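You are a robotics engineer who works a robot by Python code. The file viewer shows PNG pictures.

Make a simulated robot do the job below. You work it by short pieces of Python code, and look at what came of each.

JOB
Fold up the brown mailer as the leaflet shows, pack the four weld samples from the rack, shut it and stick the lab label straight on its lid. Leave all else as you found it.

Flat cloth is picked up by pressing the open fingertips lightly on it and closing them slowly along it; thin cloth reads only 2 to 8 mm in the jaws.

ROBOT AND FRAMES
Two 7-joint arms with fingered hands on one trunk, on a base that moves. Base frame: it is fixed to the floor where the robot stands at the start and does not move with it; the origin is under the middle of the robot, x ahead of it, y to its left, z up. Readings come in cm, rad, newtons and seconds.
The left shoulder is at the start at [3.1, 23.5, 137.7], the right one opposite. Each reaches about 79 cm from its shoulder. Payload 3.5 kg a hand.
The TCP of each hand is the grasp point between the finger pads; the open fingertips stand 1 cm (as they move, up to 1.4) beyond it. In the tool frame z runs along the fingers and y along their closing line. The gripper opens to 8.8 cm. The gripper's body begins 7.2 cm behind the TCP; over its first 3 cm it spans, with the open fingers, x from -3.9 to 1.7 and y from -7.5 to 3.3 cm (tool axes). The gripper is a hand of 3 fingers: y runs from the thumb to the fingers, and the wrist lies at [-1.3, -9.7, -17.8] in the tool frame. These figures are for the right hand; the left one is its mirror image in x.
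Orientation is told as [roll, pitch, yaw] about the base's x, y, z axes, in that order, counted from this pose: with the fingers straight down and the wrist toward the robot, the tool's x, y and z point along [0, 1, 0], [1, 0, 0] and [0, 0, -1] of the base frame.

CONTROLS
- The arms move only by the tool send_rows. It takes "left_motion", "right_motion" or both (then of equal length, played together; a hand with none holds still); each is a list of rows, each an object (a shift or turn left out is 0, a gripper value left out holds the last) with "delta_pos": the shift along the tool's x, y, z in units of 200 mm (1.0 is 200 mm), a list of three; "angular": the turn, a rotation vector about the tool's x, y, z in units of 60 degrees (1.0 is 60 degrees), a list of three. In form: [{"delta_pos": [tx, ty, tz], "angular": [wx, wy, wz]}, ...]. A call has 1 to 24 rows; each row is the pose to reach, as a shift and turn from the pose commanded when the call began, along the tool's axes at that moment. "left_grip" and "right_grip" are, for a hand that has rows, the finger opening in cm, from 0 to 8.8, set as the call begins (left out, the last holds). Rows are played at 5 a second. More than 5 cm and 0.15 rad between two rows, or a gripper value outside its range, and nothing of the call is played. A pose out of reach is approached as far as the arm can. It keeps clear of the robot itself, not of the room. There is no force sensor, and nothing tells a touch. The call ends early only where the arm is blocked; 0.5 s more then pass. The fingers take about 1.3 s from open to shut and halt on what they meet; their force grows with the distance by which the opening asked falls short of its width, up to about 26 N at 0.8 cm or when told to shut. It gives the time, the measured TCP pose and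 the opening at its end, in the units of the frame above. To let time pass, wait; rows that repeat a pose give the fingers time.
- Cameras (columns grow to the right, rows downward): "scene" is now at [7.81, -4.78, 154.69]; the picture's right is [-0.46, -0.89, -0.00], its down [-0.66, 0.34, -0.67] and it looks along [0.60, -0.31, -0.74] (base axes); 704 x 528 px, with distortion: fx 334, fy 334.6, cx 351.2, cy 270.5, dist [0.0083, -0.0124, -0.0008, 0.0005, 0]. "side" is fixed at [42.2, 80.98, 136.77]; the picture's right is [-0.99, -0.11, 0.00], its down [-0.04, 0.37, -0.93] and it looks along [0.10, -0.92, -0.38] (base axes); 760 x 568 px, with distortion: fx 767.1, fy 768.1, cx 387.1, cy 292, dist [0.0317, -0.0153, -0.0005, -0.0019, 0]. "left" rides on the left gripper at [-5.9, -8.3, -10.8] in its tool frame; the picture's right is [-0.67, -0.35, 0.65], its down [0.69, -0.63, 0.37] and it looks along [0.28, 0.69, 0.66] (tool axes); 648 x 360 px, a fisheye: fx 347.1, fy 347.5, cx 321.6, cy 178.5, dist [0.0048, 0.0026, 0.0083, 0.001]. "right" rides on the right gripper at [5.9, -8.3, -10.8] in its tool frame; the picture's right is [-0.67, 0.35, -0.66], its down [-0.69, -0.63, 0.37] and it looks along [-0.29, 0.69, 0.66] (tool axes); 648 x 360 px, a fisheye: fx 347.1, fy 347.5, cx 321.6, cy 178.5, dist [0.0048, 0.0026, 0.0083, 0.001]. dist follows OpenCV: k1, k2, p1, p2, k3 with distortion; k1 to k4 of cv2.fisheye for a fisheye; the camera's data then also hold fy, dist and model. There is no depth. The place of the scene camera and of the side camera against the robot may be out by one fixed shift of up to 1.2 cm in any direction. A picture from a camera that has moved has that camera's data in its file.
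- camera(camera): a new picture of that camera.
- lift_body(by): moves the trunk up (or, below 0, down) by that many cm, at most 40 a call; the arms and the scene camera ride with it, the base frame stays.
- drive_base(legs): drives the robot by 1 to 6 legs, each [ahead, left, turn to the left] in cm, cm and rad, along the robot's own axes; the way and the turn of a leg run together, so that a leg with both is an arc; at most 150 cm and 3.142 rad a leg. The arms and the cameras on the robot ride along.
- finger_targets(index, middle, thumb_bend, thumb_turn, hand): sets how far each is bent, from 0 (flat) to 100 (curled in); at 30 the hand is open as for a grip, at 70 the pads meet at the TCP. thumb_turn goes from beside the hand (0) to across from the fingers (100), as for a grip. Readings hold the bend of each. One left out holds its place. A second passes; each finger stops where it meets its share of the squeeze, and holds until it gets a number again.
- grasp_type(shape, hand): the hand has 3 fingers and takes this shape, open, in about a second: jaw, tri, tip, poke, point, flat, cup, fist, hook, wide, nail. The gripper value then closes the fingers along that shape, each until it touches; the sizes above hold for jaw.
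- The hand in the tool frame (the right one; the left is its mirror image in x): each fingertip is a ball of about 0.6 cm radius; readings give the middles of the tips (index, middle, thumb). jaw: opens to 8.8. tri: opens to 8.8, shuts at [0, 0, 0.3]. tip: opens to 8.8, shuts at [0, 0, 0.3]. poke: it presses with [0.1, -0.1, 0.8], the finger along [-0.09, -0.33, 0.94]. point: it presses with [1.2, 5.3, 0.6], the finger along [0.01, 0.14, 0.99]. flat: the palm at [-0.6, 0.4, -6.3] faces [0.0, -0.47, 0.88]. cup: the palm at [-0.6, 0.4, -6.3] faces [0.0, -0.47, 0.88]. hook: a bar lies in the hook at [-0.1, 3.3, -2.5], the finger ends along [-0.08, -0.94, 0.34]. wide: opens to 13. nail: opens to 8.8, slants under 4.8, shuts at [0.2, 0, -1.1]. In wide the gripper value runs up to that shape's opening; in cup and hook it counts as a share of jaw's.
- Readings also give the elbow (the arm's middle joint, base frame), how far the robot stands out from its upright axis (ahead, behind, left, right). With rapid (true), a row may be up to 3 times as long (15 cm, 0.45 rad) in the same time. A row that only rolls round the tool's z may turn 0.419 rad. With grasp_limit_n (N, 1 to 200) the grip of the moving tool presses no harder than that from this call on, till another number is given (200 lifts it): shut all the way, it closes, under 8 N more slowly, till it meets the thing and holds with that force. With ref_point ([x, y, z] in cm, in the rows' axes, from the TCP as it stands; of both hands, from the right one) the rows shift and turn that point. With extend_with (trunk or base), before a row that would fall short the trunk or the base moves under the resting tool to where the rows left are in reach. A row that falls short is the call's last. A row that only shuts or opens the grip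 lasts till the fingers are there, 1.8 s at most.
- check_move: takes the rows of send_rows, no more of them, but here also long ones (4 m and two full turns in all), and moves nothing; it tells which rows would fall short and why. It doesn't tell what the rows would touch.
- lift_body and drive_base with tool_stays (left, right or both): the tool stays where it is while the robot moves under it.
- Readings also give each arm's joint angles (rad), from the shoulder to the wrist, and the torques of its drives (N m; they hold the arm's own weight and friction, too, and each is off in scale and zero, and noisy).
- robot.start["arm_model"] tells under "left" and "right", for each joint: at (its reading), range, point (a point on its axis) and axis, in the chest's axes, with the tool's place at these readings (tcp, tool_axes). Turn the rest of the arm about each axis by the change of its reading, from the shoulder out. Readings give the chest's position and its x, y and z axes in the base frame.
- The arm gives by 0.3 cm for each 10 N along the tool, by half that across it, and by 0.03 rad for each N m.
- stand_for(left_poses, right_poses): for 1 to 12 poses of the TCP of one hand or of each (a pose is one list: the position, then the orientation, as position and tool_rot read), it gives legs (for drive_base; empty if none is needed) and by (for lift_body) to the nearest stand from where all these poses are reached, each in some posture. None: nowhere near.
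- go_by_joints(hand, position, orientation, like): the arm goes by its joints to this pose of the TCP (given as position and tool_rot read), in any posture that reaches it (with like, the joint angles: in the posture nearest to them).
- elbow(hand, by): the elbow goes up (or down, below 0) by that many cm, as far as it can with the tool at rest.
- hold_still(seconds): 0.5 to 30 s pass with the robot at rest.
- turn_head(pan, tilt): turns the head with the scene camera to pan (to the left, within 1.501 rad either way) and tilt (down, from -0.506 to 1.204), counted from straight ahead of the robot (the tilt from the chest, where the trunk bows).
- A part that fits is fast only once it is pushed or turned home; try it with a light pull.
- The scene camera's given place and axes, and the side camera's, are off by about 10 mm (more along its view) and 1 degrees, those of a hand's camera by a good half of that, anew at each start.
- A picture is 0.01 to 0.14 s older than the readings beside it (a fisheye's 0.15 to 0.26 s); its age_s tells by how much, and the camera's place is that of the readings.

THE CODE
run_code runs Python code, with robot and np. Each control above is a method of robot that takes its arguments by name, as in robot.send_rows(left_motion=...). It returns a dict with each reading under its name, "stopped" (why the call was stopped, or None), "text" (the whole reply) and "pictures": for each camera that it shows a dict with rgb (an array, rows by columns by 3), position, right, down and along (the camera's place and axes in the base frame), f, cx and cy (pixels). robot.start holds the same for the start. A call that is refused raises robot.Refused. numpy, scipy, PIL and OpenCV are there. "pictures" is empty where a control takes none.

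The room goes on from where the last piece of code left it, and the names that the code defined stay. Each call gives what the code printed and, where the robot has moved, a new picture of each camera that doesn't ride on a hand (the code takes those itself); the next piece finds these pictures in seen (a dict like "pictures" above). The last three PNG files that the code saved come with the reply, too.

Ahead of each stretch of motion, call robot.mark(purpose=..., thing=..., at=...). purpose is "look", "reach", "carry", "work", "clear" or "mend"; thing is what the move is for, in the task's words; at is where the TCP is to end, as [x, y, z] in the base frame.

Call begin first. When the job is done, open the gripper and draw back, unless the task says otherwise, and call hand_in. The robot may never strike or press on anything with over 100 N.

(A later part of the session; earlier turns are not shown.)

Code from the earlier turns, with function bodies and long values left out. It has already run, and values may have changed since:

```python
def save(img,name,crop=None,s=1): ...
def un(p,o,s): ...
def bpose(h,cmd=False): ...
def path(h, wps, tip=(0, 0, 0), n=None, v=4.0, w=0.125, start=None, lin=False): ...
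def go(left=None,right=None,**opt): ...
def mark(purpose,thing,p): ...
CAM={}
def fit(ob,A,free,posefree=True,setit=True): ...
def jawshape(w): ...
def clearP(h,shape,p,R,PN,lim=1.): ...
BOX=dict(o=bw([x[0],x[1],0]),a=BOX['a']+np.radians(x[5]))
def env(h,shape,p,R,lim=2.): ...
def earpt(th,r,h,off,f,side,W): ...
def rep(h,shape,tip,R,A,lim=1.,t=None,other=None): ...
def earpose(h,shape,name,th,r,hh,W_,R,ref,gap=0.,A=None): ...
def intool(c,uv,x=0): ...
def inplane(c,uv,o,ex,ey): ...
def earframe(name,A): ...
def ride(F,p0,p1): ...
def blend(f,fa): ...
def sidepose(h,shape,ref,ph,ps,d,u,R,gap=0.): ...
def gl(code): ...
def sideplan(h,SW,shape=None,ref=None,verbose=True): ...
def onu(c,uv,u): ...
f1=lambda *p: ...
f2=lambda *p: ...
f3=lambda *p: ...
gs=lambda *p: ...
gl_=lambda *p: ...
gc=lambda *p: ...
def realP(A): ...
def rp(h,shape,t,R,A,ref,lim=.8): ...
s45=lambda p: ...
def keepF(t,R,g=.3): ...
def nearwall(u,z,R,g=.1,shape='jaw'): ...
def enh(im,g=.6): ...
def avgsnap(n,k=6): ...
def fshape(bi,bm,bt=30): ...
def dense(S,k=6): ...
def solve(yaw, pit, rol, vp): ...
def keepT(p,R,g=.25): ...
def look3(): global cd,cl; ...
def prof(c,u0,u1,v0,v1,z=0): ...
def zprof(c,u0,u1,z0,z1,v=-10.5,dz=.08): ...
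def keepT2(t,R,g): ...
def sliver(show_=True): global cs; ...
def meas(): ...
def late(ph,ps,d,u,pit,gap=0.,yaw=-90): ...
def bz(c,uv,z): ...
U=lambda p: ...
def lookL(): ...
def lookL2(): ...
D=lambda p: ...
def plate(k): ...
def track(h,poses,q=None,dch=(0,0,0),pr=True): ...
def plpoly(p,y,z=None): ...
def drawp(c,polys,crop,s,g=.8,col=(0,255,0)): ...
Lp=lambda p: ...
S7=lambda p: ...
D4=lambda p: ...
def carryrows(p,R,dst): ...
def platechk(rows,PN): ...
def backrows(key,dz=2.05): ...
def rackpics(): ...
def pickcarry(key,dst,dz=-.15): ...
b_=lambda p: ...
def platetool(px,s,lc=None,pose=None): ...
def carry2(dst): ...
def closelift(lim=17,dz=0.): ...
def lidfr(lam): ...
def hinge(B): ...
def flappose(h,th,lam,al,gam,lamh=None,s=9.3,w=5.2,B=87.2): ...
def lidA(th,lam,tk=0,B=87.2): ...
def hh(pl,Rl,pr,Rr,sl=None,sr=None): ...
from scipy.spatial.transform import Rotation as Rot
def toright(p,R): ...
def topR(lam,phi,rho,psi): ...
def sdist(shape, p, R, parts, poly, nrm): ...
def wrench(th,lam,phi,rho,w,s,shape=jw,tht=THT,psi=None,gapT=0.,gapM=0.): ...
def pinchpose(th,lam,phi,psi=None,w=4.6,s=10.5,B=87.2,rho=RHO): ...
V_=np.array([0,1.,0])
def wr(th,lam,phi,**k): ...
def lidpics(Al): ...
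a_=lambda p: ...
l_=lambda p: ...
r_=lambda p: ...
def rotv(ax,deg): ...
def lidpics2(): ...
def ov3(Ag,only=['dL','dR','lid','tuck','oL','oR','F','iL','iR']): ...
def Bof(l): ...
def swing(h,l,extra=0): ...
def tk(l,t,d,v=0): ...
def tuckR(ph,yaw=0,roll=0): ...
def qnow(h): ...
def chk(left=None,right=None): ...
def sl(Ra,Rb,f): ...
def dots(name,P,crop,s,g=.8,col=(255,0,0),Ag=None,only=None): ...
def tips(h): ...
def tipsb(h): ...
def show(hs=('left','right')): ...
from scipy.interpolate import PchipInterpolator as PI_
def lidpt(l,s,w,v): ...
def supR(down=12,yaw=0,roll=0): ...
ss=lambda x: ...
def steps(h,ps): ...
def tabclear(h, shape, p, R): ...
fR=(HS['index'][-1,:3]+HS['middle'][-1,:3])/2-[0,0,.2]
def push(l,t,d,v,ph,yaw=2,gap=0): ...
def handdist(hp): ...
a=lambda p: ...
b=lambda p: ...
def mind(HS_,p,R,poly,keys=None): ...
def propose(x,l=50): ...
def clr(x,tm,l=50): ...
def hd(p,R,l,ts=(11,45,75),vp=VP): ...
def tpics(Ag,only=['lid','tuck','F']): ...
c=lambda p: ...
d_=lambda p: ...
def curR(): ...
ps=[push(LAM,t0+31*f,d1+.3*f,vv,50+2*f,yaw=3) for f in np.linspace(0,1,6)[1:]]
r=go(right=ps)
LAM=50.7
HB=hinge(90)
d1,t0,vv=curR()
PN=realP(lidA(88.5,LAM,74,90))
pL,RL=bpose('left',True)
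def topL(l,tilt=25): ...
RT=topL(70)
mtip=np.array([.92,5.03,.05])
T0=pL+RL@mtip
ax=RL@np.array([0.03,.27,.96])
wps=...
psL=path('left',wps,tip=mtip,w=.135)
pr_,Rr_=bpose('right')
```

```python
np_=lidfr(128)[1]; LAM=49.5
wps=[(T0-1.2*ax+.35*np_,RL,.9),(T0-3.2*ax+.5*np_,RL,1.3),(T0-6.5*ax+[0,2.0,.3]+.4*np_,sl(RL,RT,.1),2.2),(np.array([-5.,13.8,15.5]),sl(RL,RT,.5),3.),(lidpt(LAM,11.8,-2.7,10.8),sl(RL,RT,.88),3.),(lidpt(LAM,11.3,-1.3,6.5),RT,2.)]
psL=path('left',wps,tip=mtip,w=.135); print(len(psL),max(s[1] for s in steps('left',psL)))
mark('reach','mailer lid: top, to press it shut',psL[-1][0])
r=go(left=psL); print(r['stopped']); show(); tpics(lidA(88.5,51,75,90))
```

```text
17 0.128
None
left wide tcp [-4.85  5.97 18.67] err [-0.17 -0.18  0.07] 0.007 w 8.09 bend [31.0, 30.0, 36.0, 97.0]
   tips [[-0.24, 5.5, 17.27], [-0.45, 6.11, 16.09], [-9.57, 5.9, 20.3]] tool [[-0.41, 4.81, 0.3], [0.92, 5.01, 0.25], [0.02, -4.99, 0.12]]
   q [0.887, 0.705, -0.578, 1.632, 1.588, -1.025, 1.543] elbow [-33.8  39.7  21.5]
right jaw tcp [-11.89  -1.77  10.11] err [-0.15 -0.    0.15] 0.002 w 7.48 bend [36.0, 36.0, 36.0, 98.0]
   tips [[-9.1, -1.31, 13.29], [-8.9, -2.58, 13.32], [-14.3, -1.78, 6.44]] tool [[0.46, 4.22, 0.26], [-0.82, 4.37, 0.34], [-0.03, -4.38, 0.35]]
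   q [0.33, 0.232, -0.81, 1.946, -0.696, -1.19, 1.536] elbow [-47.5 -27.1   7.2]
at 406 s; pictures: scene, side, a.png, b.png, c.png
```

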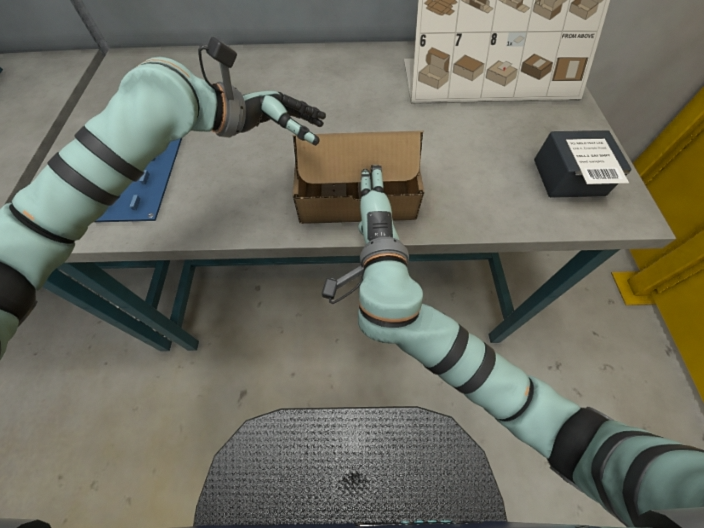

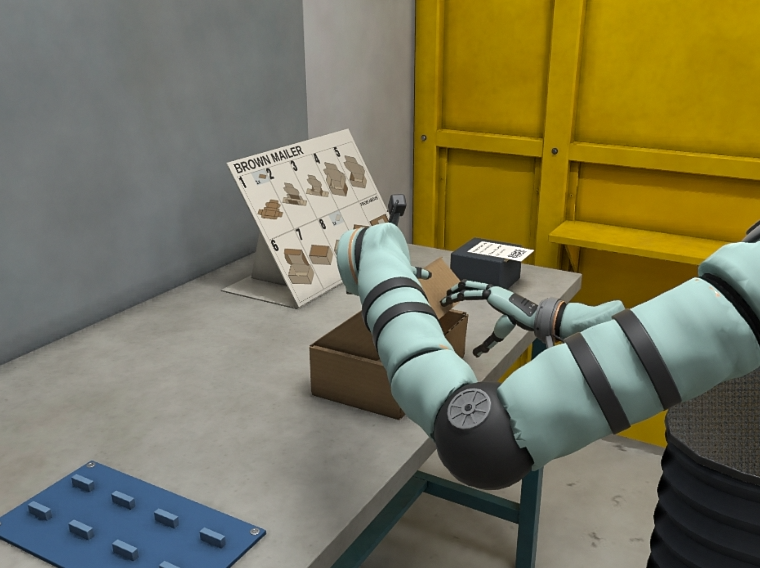

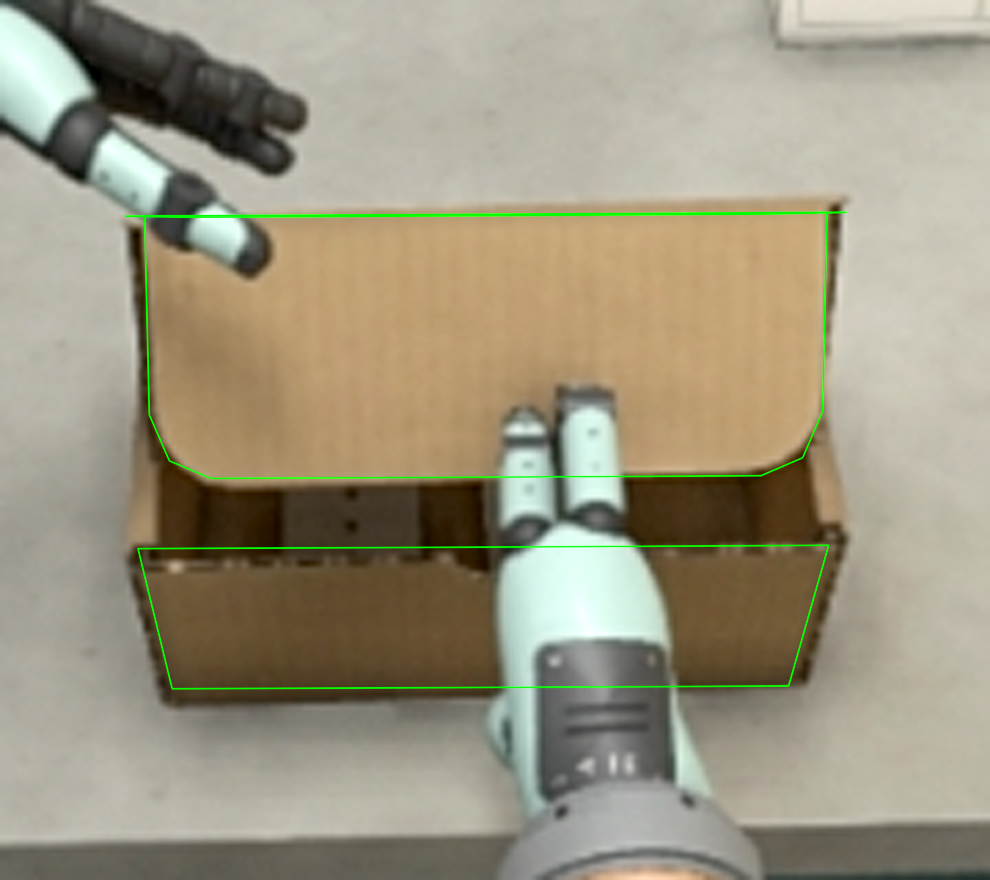

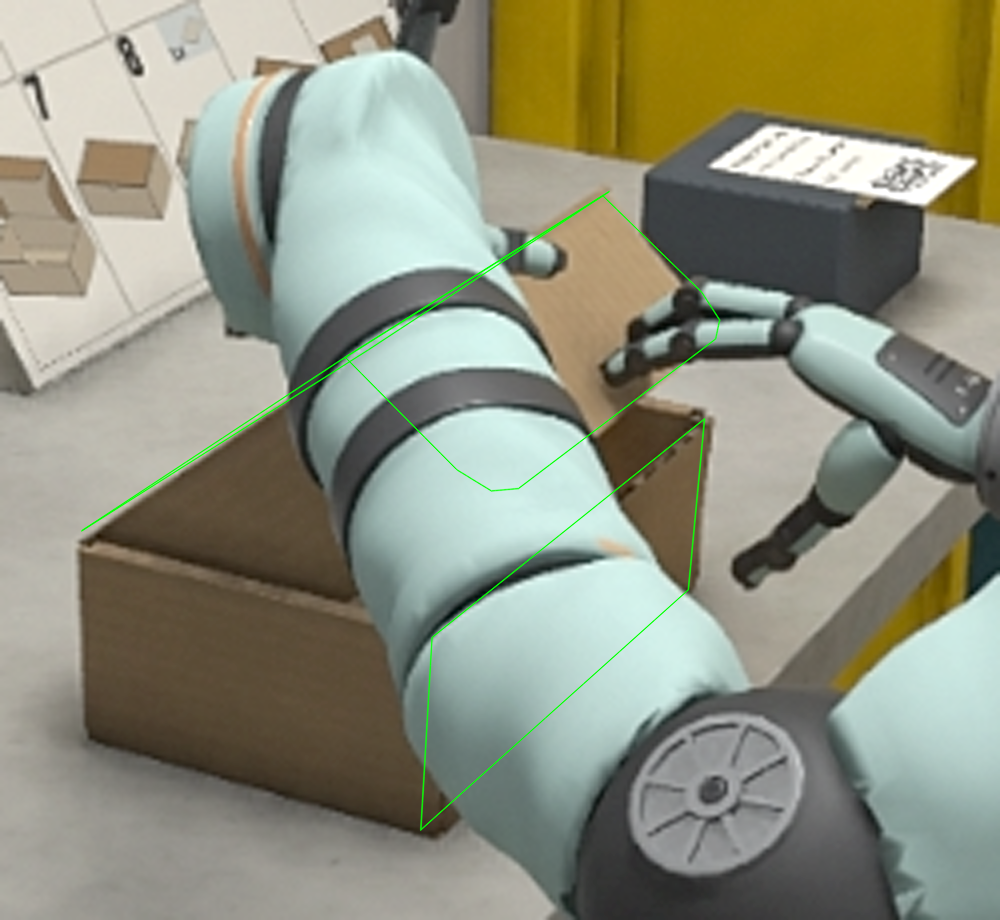

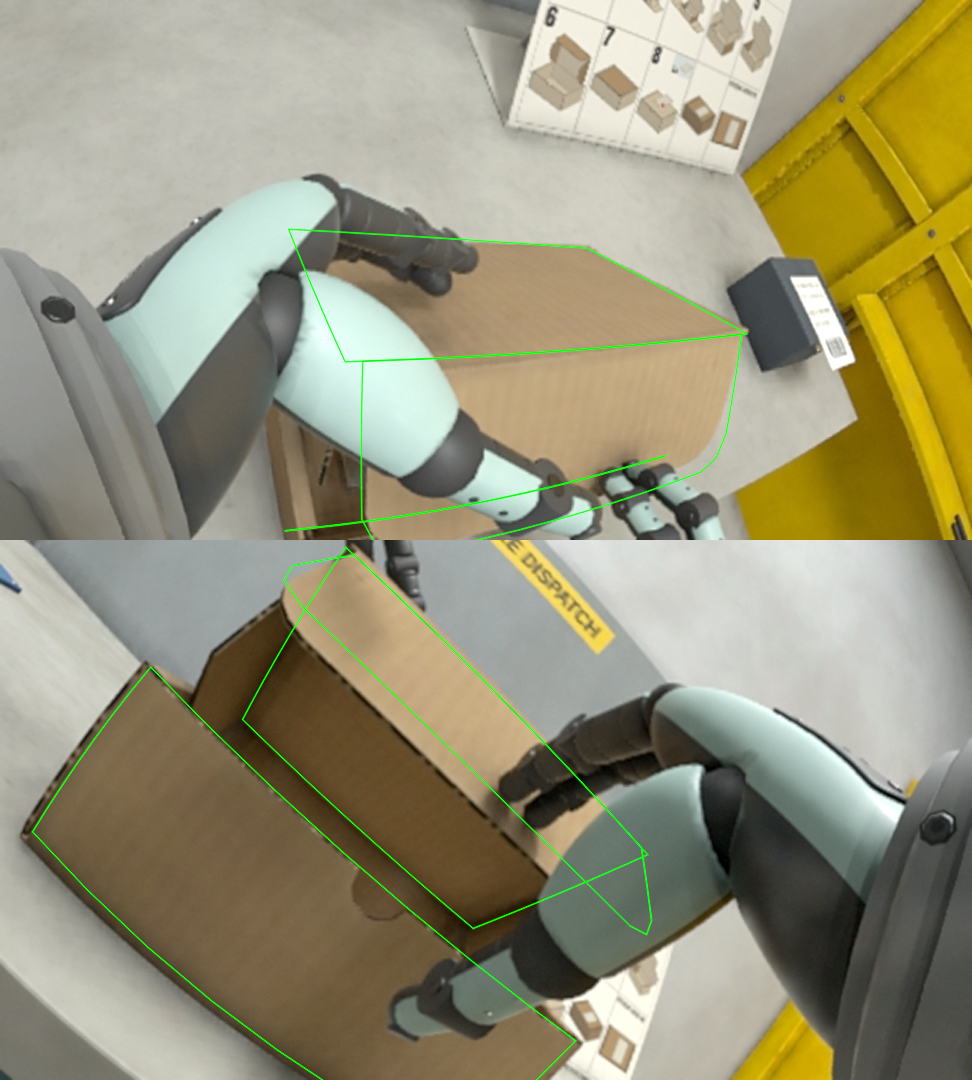

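```python
save(enh(CAM['scene']['rgb'],.7),'a.png',(280,112,440,237),6.2)
save(enh(CAM['side']['rgb'],.75),'b.png',(300,240,500,430),5)
save(enh(CAM['right']['rgb'],.65),'c.png',(0,0,440,360),2.3)
```

```text
at 406 s; pictures: a.png, b.png, c.png
```

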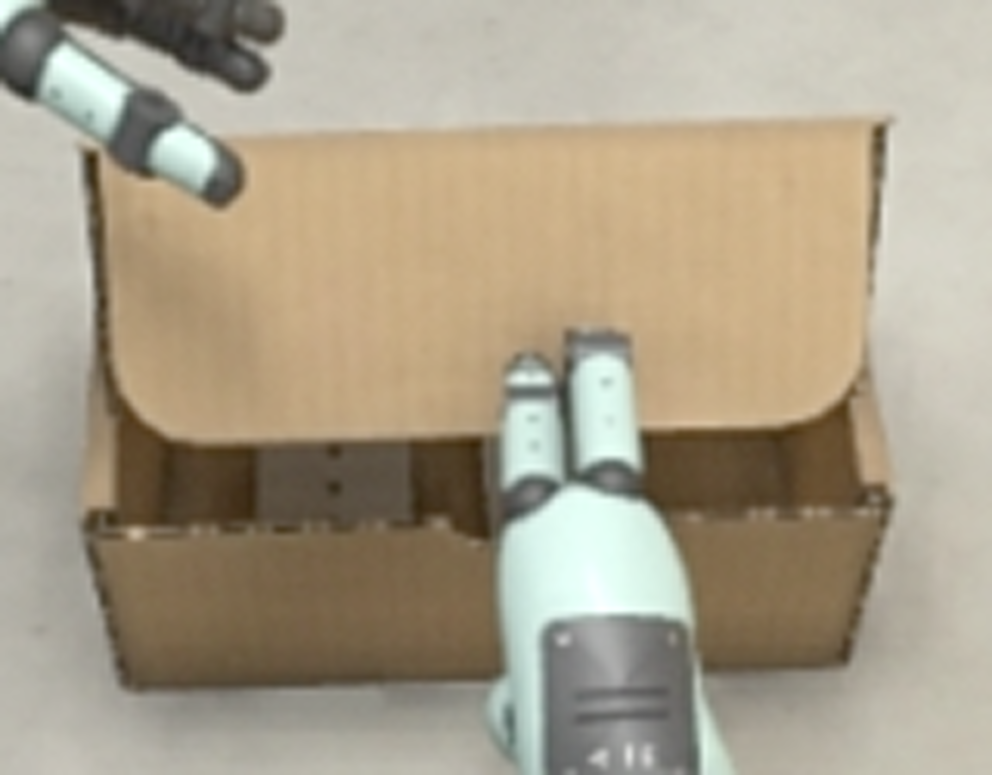

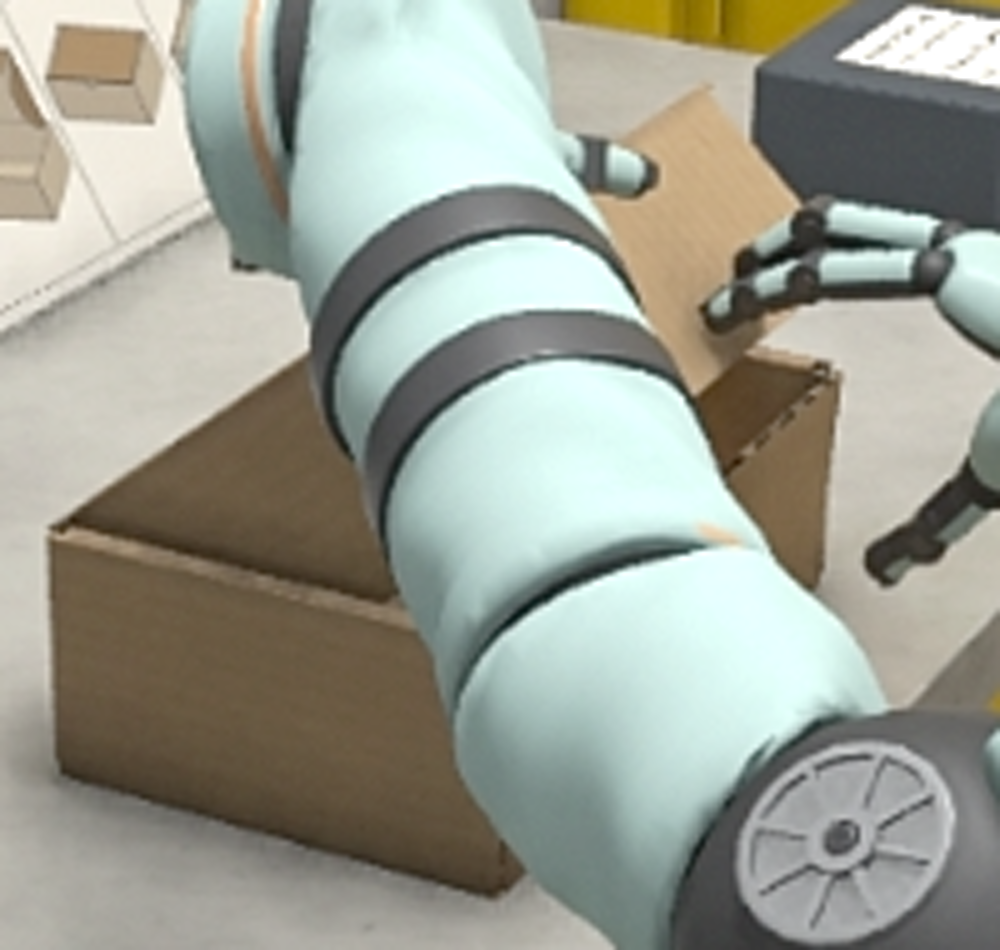

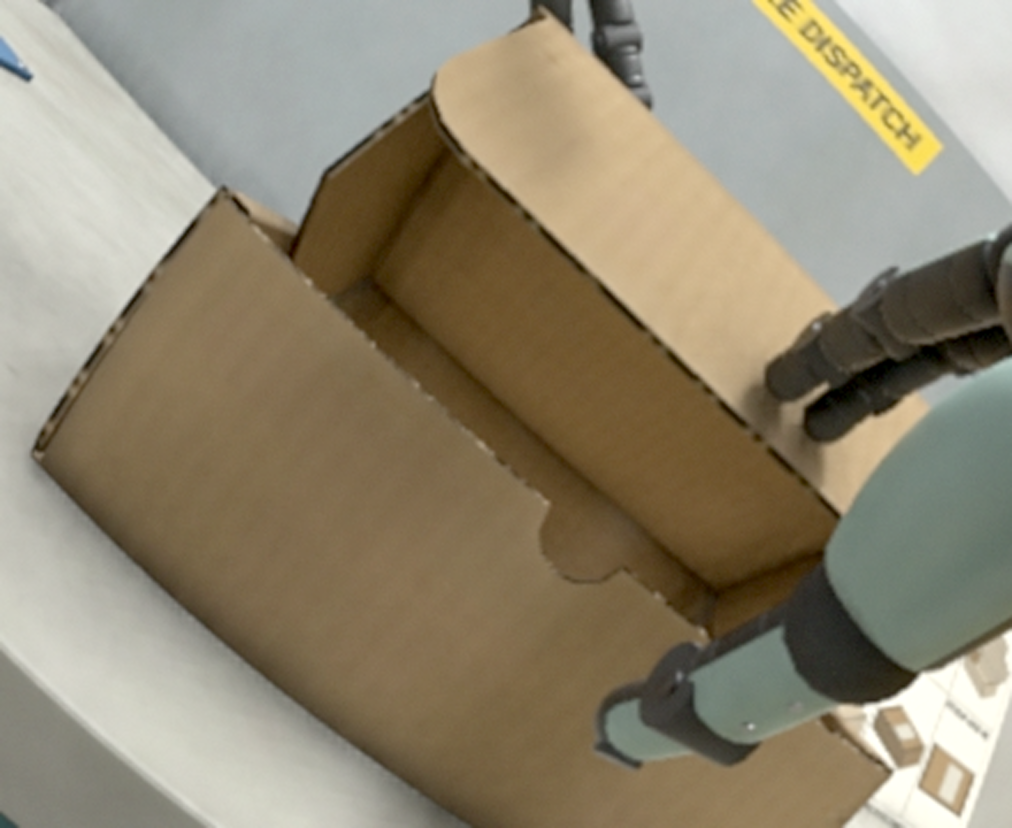

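```python
S,Sd,Lc,Rc_=CAM['scene'],CAM['side'],CAM['left'],CAM['right']
d_=lambda p:un(p,(0,0),2.3)
ob=[(S,'F',2,a((96,535))),(S,'F',3,a((882,513))),(S,'F',1,a((128,686))),(S,'F',0,a((840,663))),(S,'lid',3,a((888,122))),(S,'lid',2,a((86,148))),(S,'tuck',4,a((185,442))),(S,'tuck',5,a((785,426))),
 (Sd,'oL',1,b((60,770))),(Sd,'oL',0,b((493,897))),(Sd,'oL',2,b((50,530))),(Sd,'F',3,b((840,377))),(Sd,'lid',3,b((708,88))),(Sd,'lid',1,b((72,520))),
 (Rc_,'F',2,d_((226,192))),(Rc_,'F',1,d_((40,455))),(Rc_,'F',3,d_((890,770))),(Rc_,'lid',2,d_((540,12))),(Rc_,'dL',5,d_((326,172))),(Rc_,'tuck',4,d_((462,155))),(Rc_,'lid',1,d_((372,277))),(Rc_,'lid',0,d_((712,592)))]
Af=fit(ob,lidA(89,50,78,90),['B','lid','tuck','F']); print(BOX)
lam=Af['lid']-(90-Af['B']); print('lam',lam); HB=hinge(Af['B']); tpics(Af); show()
L,n=lidfr(lam); print('left tips s,w',[np.round([(t-HB)@L,(t-HB)@n,t[1]],2) for t in tipsb('left')[:2]])
C=HB+14.45*L; L2,n2=lidfr(lam+Af['tuck']); print('right tips d,off',[np.round([(t-C)@L2,(t-C)@n2,t[1]],2) for t in tipsb('right')[:2]])
```

```text
shift [-0.41 -0.02  0.  ] turn 1.39 {'B': 87.2, 'lid': 53.6, 'tuck': 86.7, 'F': 86.5} res [ 0.7  0.4  1.4  1.7  1.2  1.   0.9  1.5  0.7  1.   0.9  1.1  0.7  3.2  1.4  0.6  1.7  3.1  0.8 11.2  3.1  3.9]
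{'o': array([ 52.72, -26.69,  80.32]), 'a': np.float64(-0.3970683909499055)}
lam 50.800000000000004
left wide tcp [-4.29  6.1  18.67] err [-0.17 -0.18  0.07] 0.007 w 8.09 bend [31.0, 30.0, 36.0, 97.0]
   tips [[0.3, 5.52, 17.27], [0.11, 6.13, 16.09], [-9.01, 6.14, 20.3]] tool [[-0.41, 4.81, 0.3], [0.92, 5.01, 0.25], [0.02, -4.99, 0.12]]
   q [0.887, 0.705, -0.578, 1.632, 1.588, -1.025, 1.543] elbow [-32.4  40.6  21.5]
right jaw tcp [-11.51  -1.47  10.11] err [-0.15  0.    0.15] 0.002 w 7.48 bend [36.0, 36.0, 36.0, 98.0]
   tips [[-8.72, -1.07, 13.29], [-8.55, -2.35, 13.32], [-13.93, -1.42, 6.44]] tool [[0.46, 4.22, 0.26], [-0.82, 4.37, 0.34], [-0.03, -4.38, 0.35]]
   q [0.33, 0.232, -0.81, 1.946, -0.696, -1.19, 1.536] elbow [-47.7 -26.    7.2]
left tips s,w [array([11.9 , -2.59,  5.52]), array([11.3 , -1.55,  6.13])]
right tips d,off [array([ 6.29, -1.57, -1.07]), array([ 6.16, -1.46, -2.35])]
at 408 s; pictures: a.png, b.png, c.png
```

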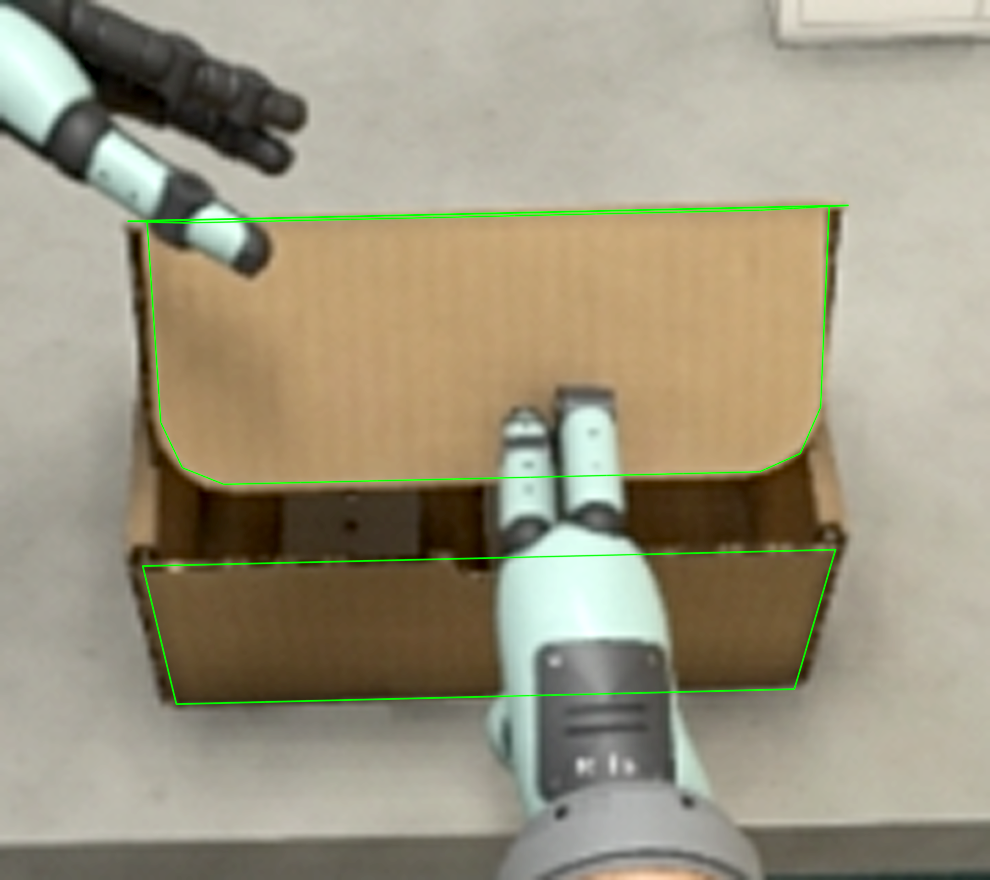

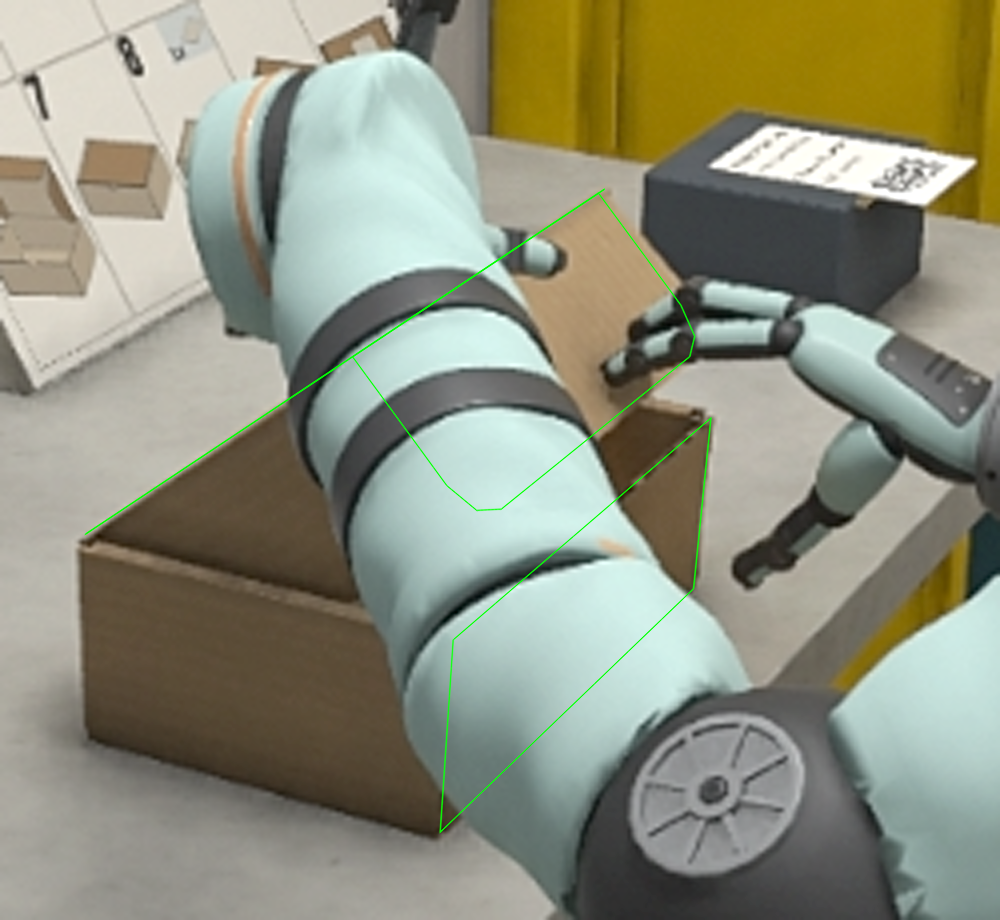

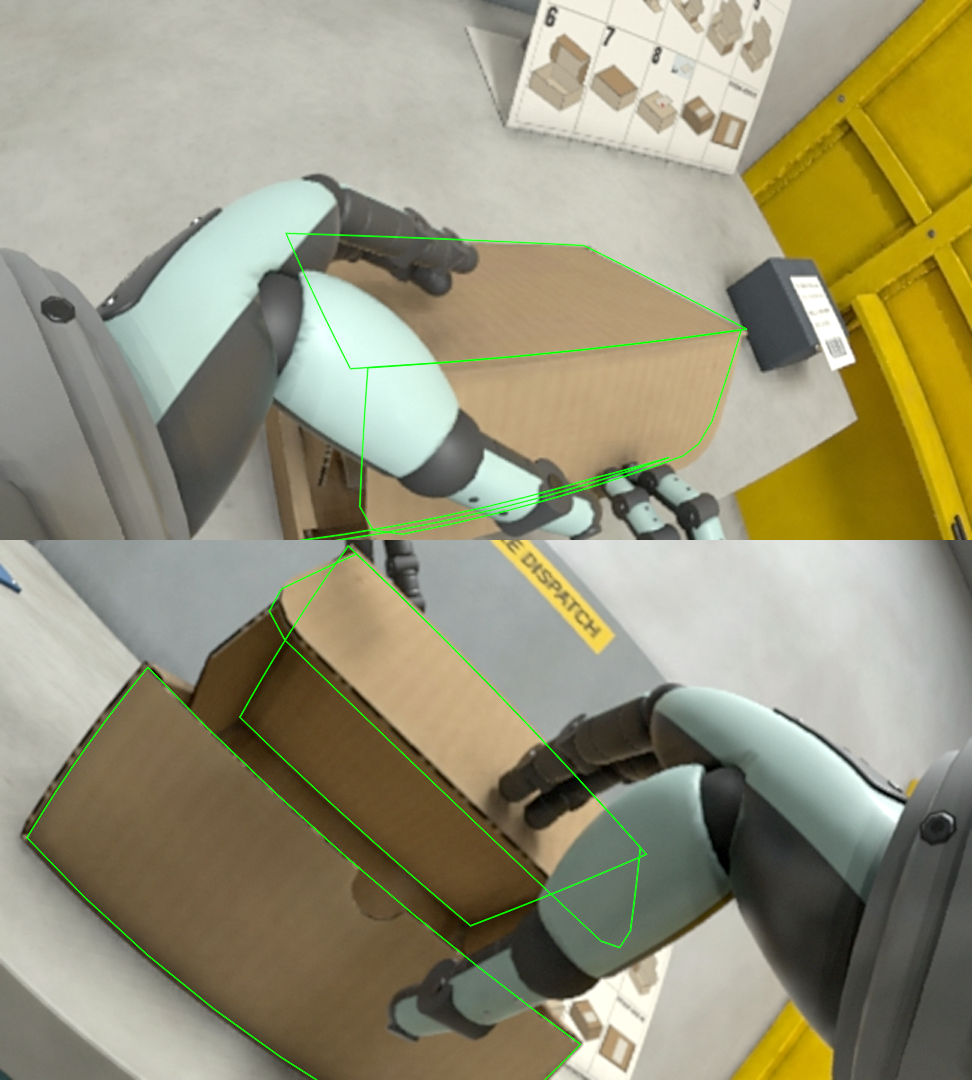

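```python
HB=hinge(89); LAM=50.8; d1,t0,vv=curR(); print(d1,t0,vv)
f=PI_([0,2,4,6],np.array([(LAM,t0,d1),(51.3,t0+8,d1-.12),(53.8,t0+16.5,d1-.3),(57,102,5.9)]))
pcL,RcL=bpose('left',True); TL=pcL+RcL@mtip; L,n=lidfr(LAM); sL,wL=(TL-HB)@L,(TL-HB)@n; print(sL,wL,TL)
psR=[];psL=[]
for i in range(1,7):
    l,t,d=f(i); psR.append(push(l,t,d,vv,52,yaw=3)); w=wL+(-.55-wL)*min(1,i/2.); psL.append((lidpt(l,sL,w,TL[1])-RcL@mtip,RcL))
    print(np.round([l,t,d],1),tk(l,t,7.3).round(2),clearP('right',jawshape(7.5),*psR[-1],{k:v for k,v in realP(lidA(88.5,l,t,89)).items() if k!='tuck'},1.5),tabclear('right',jawshape(7.5),*psR[-1]))
print(steps('right',psR),steps('left',psL))
mark('work','mailer tuck: into the box, lid down',psR[-1][0])
r=go(left=psL,right=psR); print(r['stopped']); show(); tpics(lidA(88.5,57,101,89))
```

```text
6.187154520703884 80.64625627332408 -1.719947841383774
10.933496044727105 -1.8300619389746178 [ 0.32  6.52 16.08]
[50.9 84.6  6.1] [-8.7   0.   11.64] [] (5.7, 'thumb')
[51.3 88.6  6.1] [-8.34  0.   11.2 ] [] (5.3, 'thumb')
[52.3 93.2  6. ] [-7.94  0.   10.57] [] (4.8, 'thumb')
[53.8 97.1  5.9] [-7.57  0.    9.9 ] [] (4.2, 'thumb')
[ 55.3 100.    5.9] [-7.3   0.    9.34] [] (3.6, 'thumb')
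[ 57.  102.    5.9] [-7.1  0.   8.8] [] (3.1, 'thumb')
[(0.4, 0.024), (0.5, 0.0), (0.6, 0.0), (0.6, 0.0), (0.6, 0.0), (0.6, 0.0)] [(0.7, 0.0), (0.7, 0.0), (0.2, 0.0), (0.3, 0.0), (0.3, 0.0), (0.3, 0.0)]
None
left wide tcp [-5.66  6.23 16.76] err [ 0.02 -0.05  0.07] 0.003 w 8.13 bend [31.0, 30.0, 36.0, 97.0]
   tips [[-1.06, 5.67, 15.36], [-1.26, 6.28, 14.18], [-10.38, 6.26, 18.39]] tool [[-0.41, 4.81, 0.3], [0.92, 5.01, 0.25], [0.02, -4.99, 0.12]]
   q [0.827, 0.709, -0.585, 1.681, 1.541, -0.993, 1.545] elbow [-34.   41.2  20.1]
right jaw tcp [-9.98 -1.4   7.25] err [-0.03  0.14  0.24] 0.010 w 7.35 bend [36.0, 36.0, 36.0, 98.0]
   tips [[-7.22, -0.94, 10.45], [-7.15, -2.33, 10.48], [-12.37, -1.4, 3.56]] tool [[0.46, 4.22, 0.26], [-0.93, 4.29, 0.24], [-0.03, -4.38, 0.35]]
   q [0.354, 0.262, -0.826, 1.831, -0.764, -1.119, 1.651] elbow [-46.9 -26.9   7.4]
at 410 s; pictures: scene, side, a.png, b.png, c.png
```

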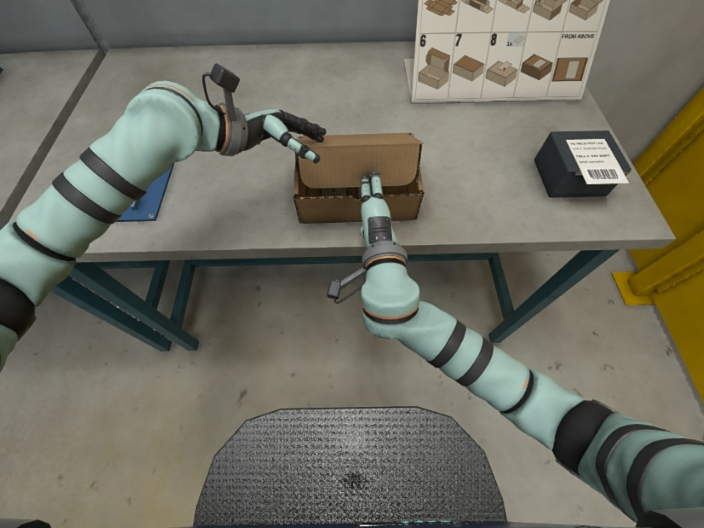

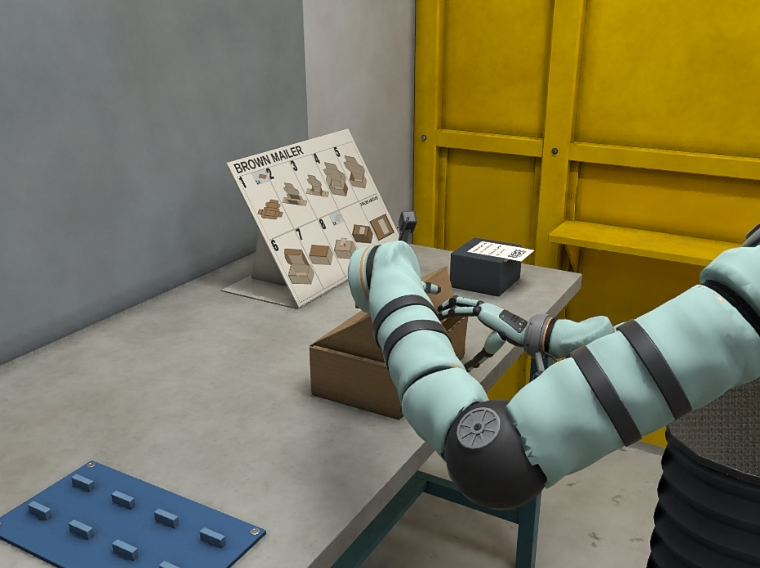

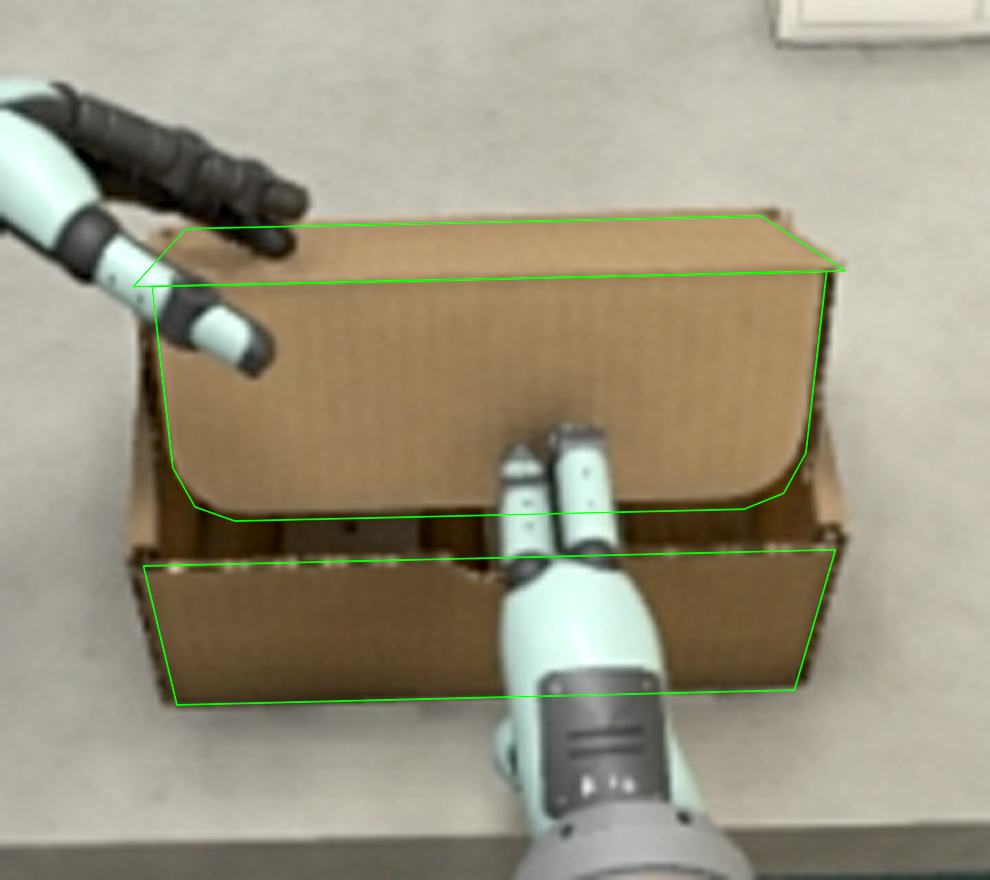

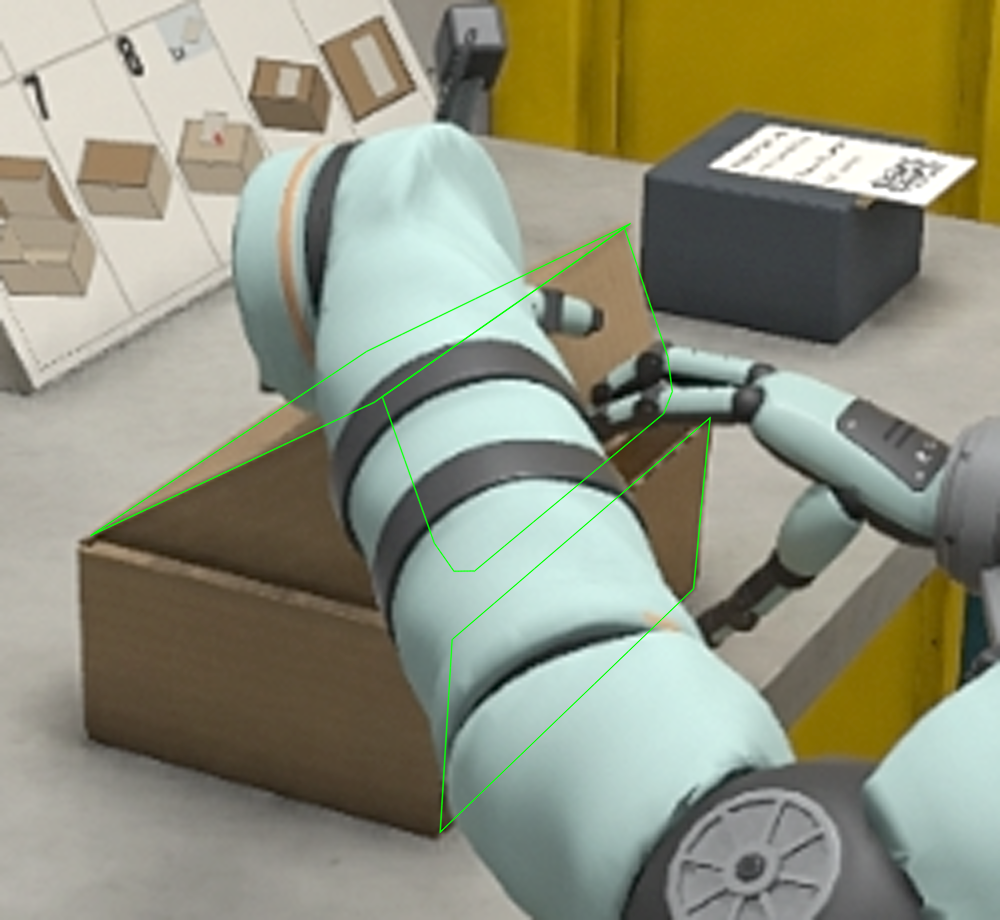

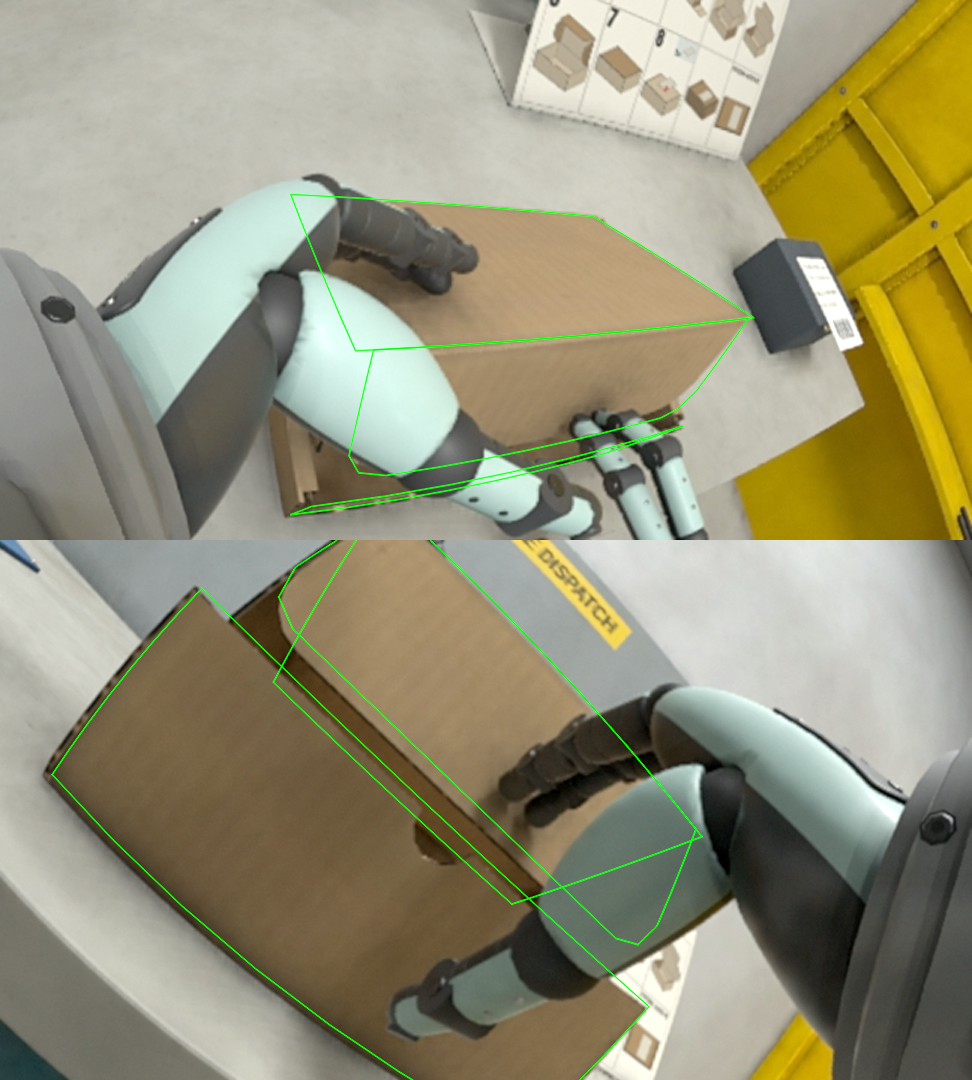

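```python
pc,Rc=bpose('right',True); P=pc+Rc@fR; print(P)
ls=[59,61.5,64.5,67.5,70.5,73.5,77,80]
Ps=[P+[-.15,0,-.25],P+[-.33,0,-.5],P+[-.45,0,-.55],P+[-.5,0,-.55],P+[-1.1,-.1,-.3],P+[-2.5,-.6,.4],P+[-4.2,-1.5,1.4],P+[-5.5,-2.5,2.3]]
psR=[(p-Rc@fR,Rc) for p in Ps]
psL=[(lidpt(l,sL,-.55,TL[1])-RcL@mtip,RcL) for l in ls]
print([handdist({'left':(jawshape(8.8),)+a_,'right':(jawshape(7.5),)+b_}) for a_,b_ in zip(psL,psR)][-1],[tabclear('right',jawshape(7.5),*p) for p in psR][3])
mark('work','mailer lid: press it shut, tuck inside the front wall',psL[-1][0])
r=go(left=psL,right=psR); print(r['stopped']); show(); tpics(lidA(88.5,80,90,89))
```

```text
[-7.25 -1.72 10.36]
(8.7, 'thumb', 'index') (2.5, 'thumb')
None
left wide tcp [-7.54  6.42 12.9 ] err [-0.06  0.14  0.19] 0.009 w 8.06 bend [31.0, 31.0, 36.0, 97.0]
   tips [[-2.94, 5.86, 11.52], [-3.23, 6.35, 10.21], [-12.26, 6.45, 14.5]] tool [[-0.41, 4.81, 0.3], [1.01, 4.96, 0.43], [0.02, -4.99, 0.12]]
   q [0.731, 0.695, -0.599, 1.71, 1.47, -0.929, 1.499] elbow [-35.7  41.7  18.1]
right jaw tcp [-15.32  -3.94   9.24] err [ 0.13  0.09 -0.07] 0.003 w 7.36 bend [36.0, 36.0, 36.0, 98.0]
   tips [[-12.53, -3.48, 12.41], [-12.34, -4.8, 12.46], [-17.75, -3.95, 5.58]] tool [[0.46, 4.22, 0.26], [-0.87, 4.38, 0.31], [-0.03, -4.38, 0.35]]
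   q [0.216, 0.347, -0.846, 2.089, -0.73, -1.182, 1.564] elbow [-51.2 -29.4   7.2]
at 413 s; pictures: scene, side, a.png, b.png, c.png
```

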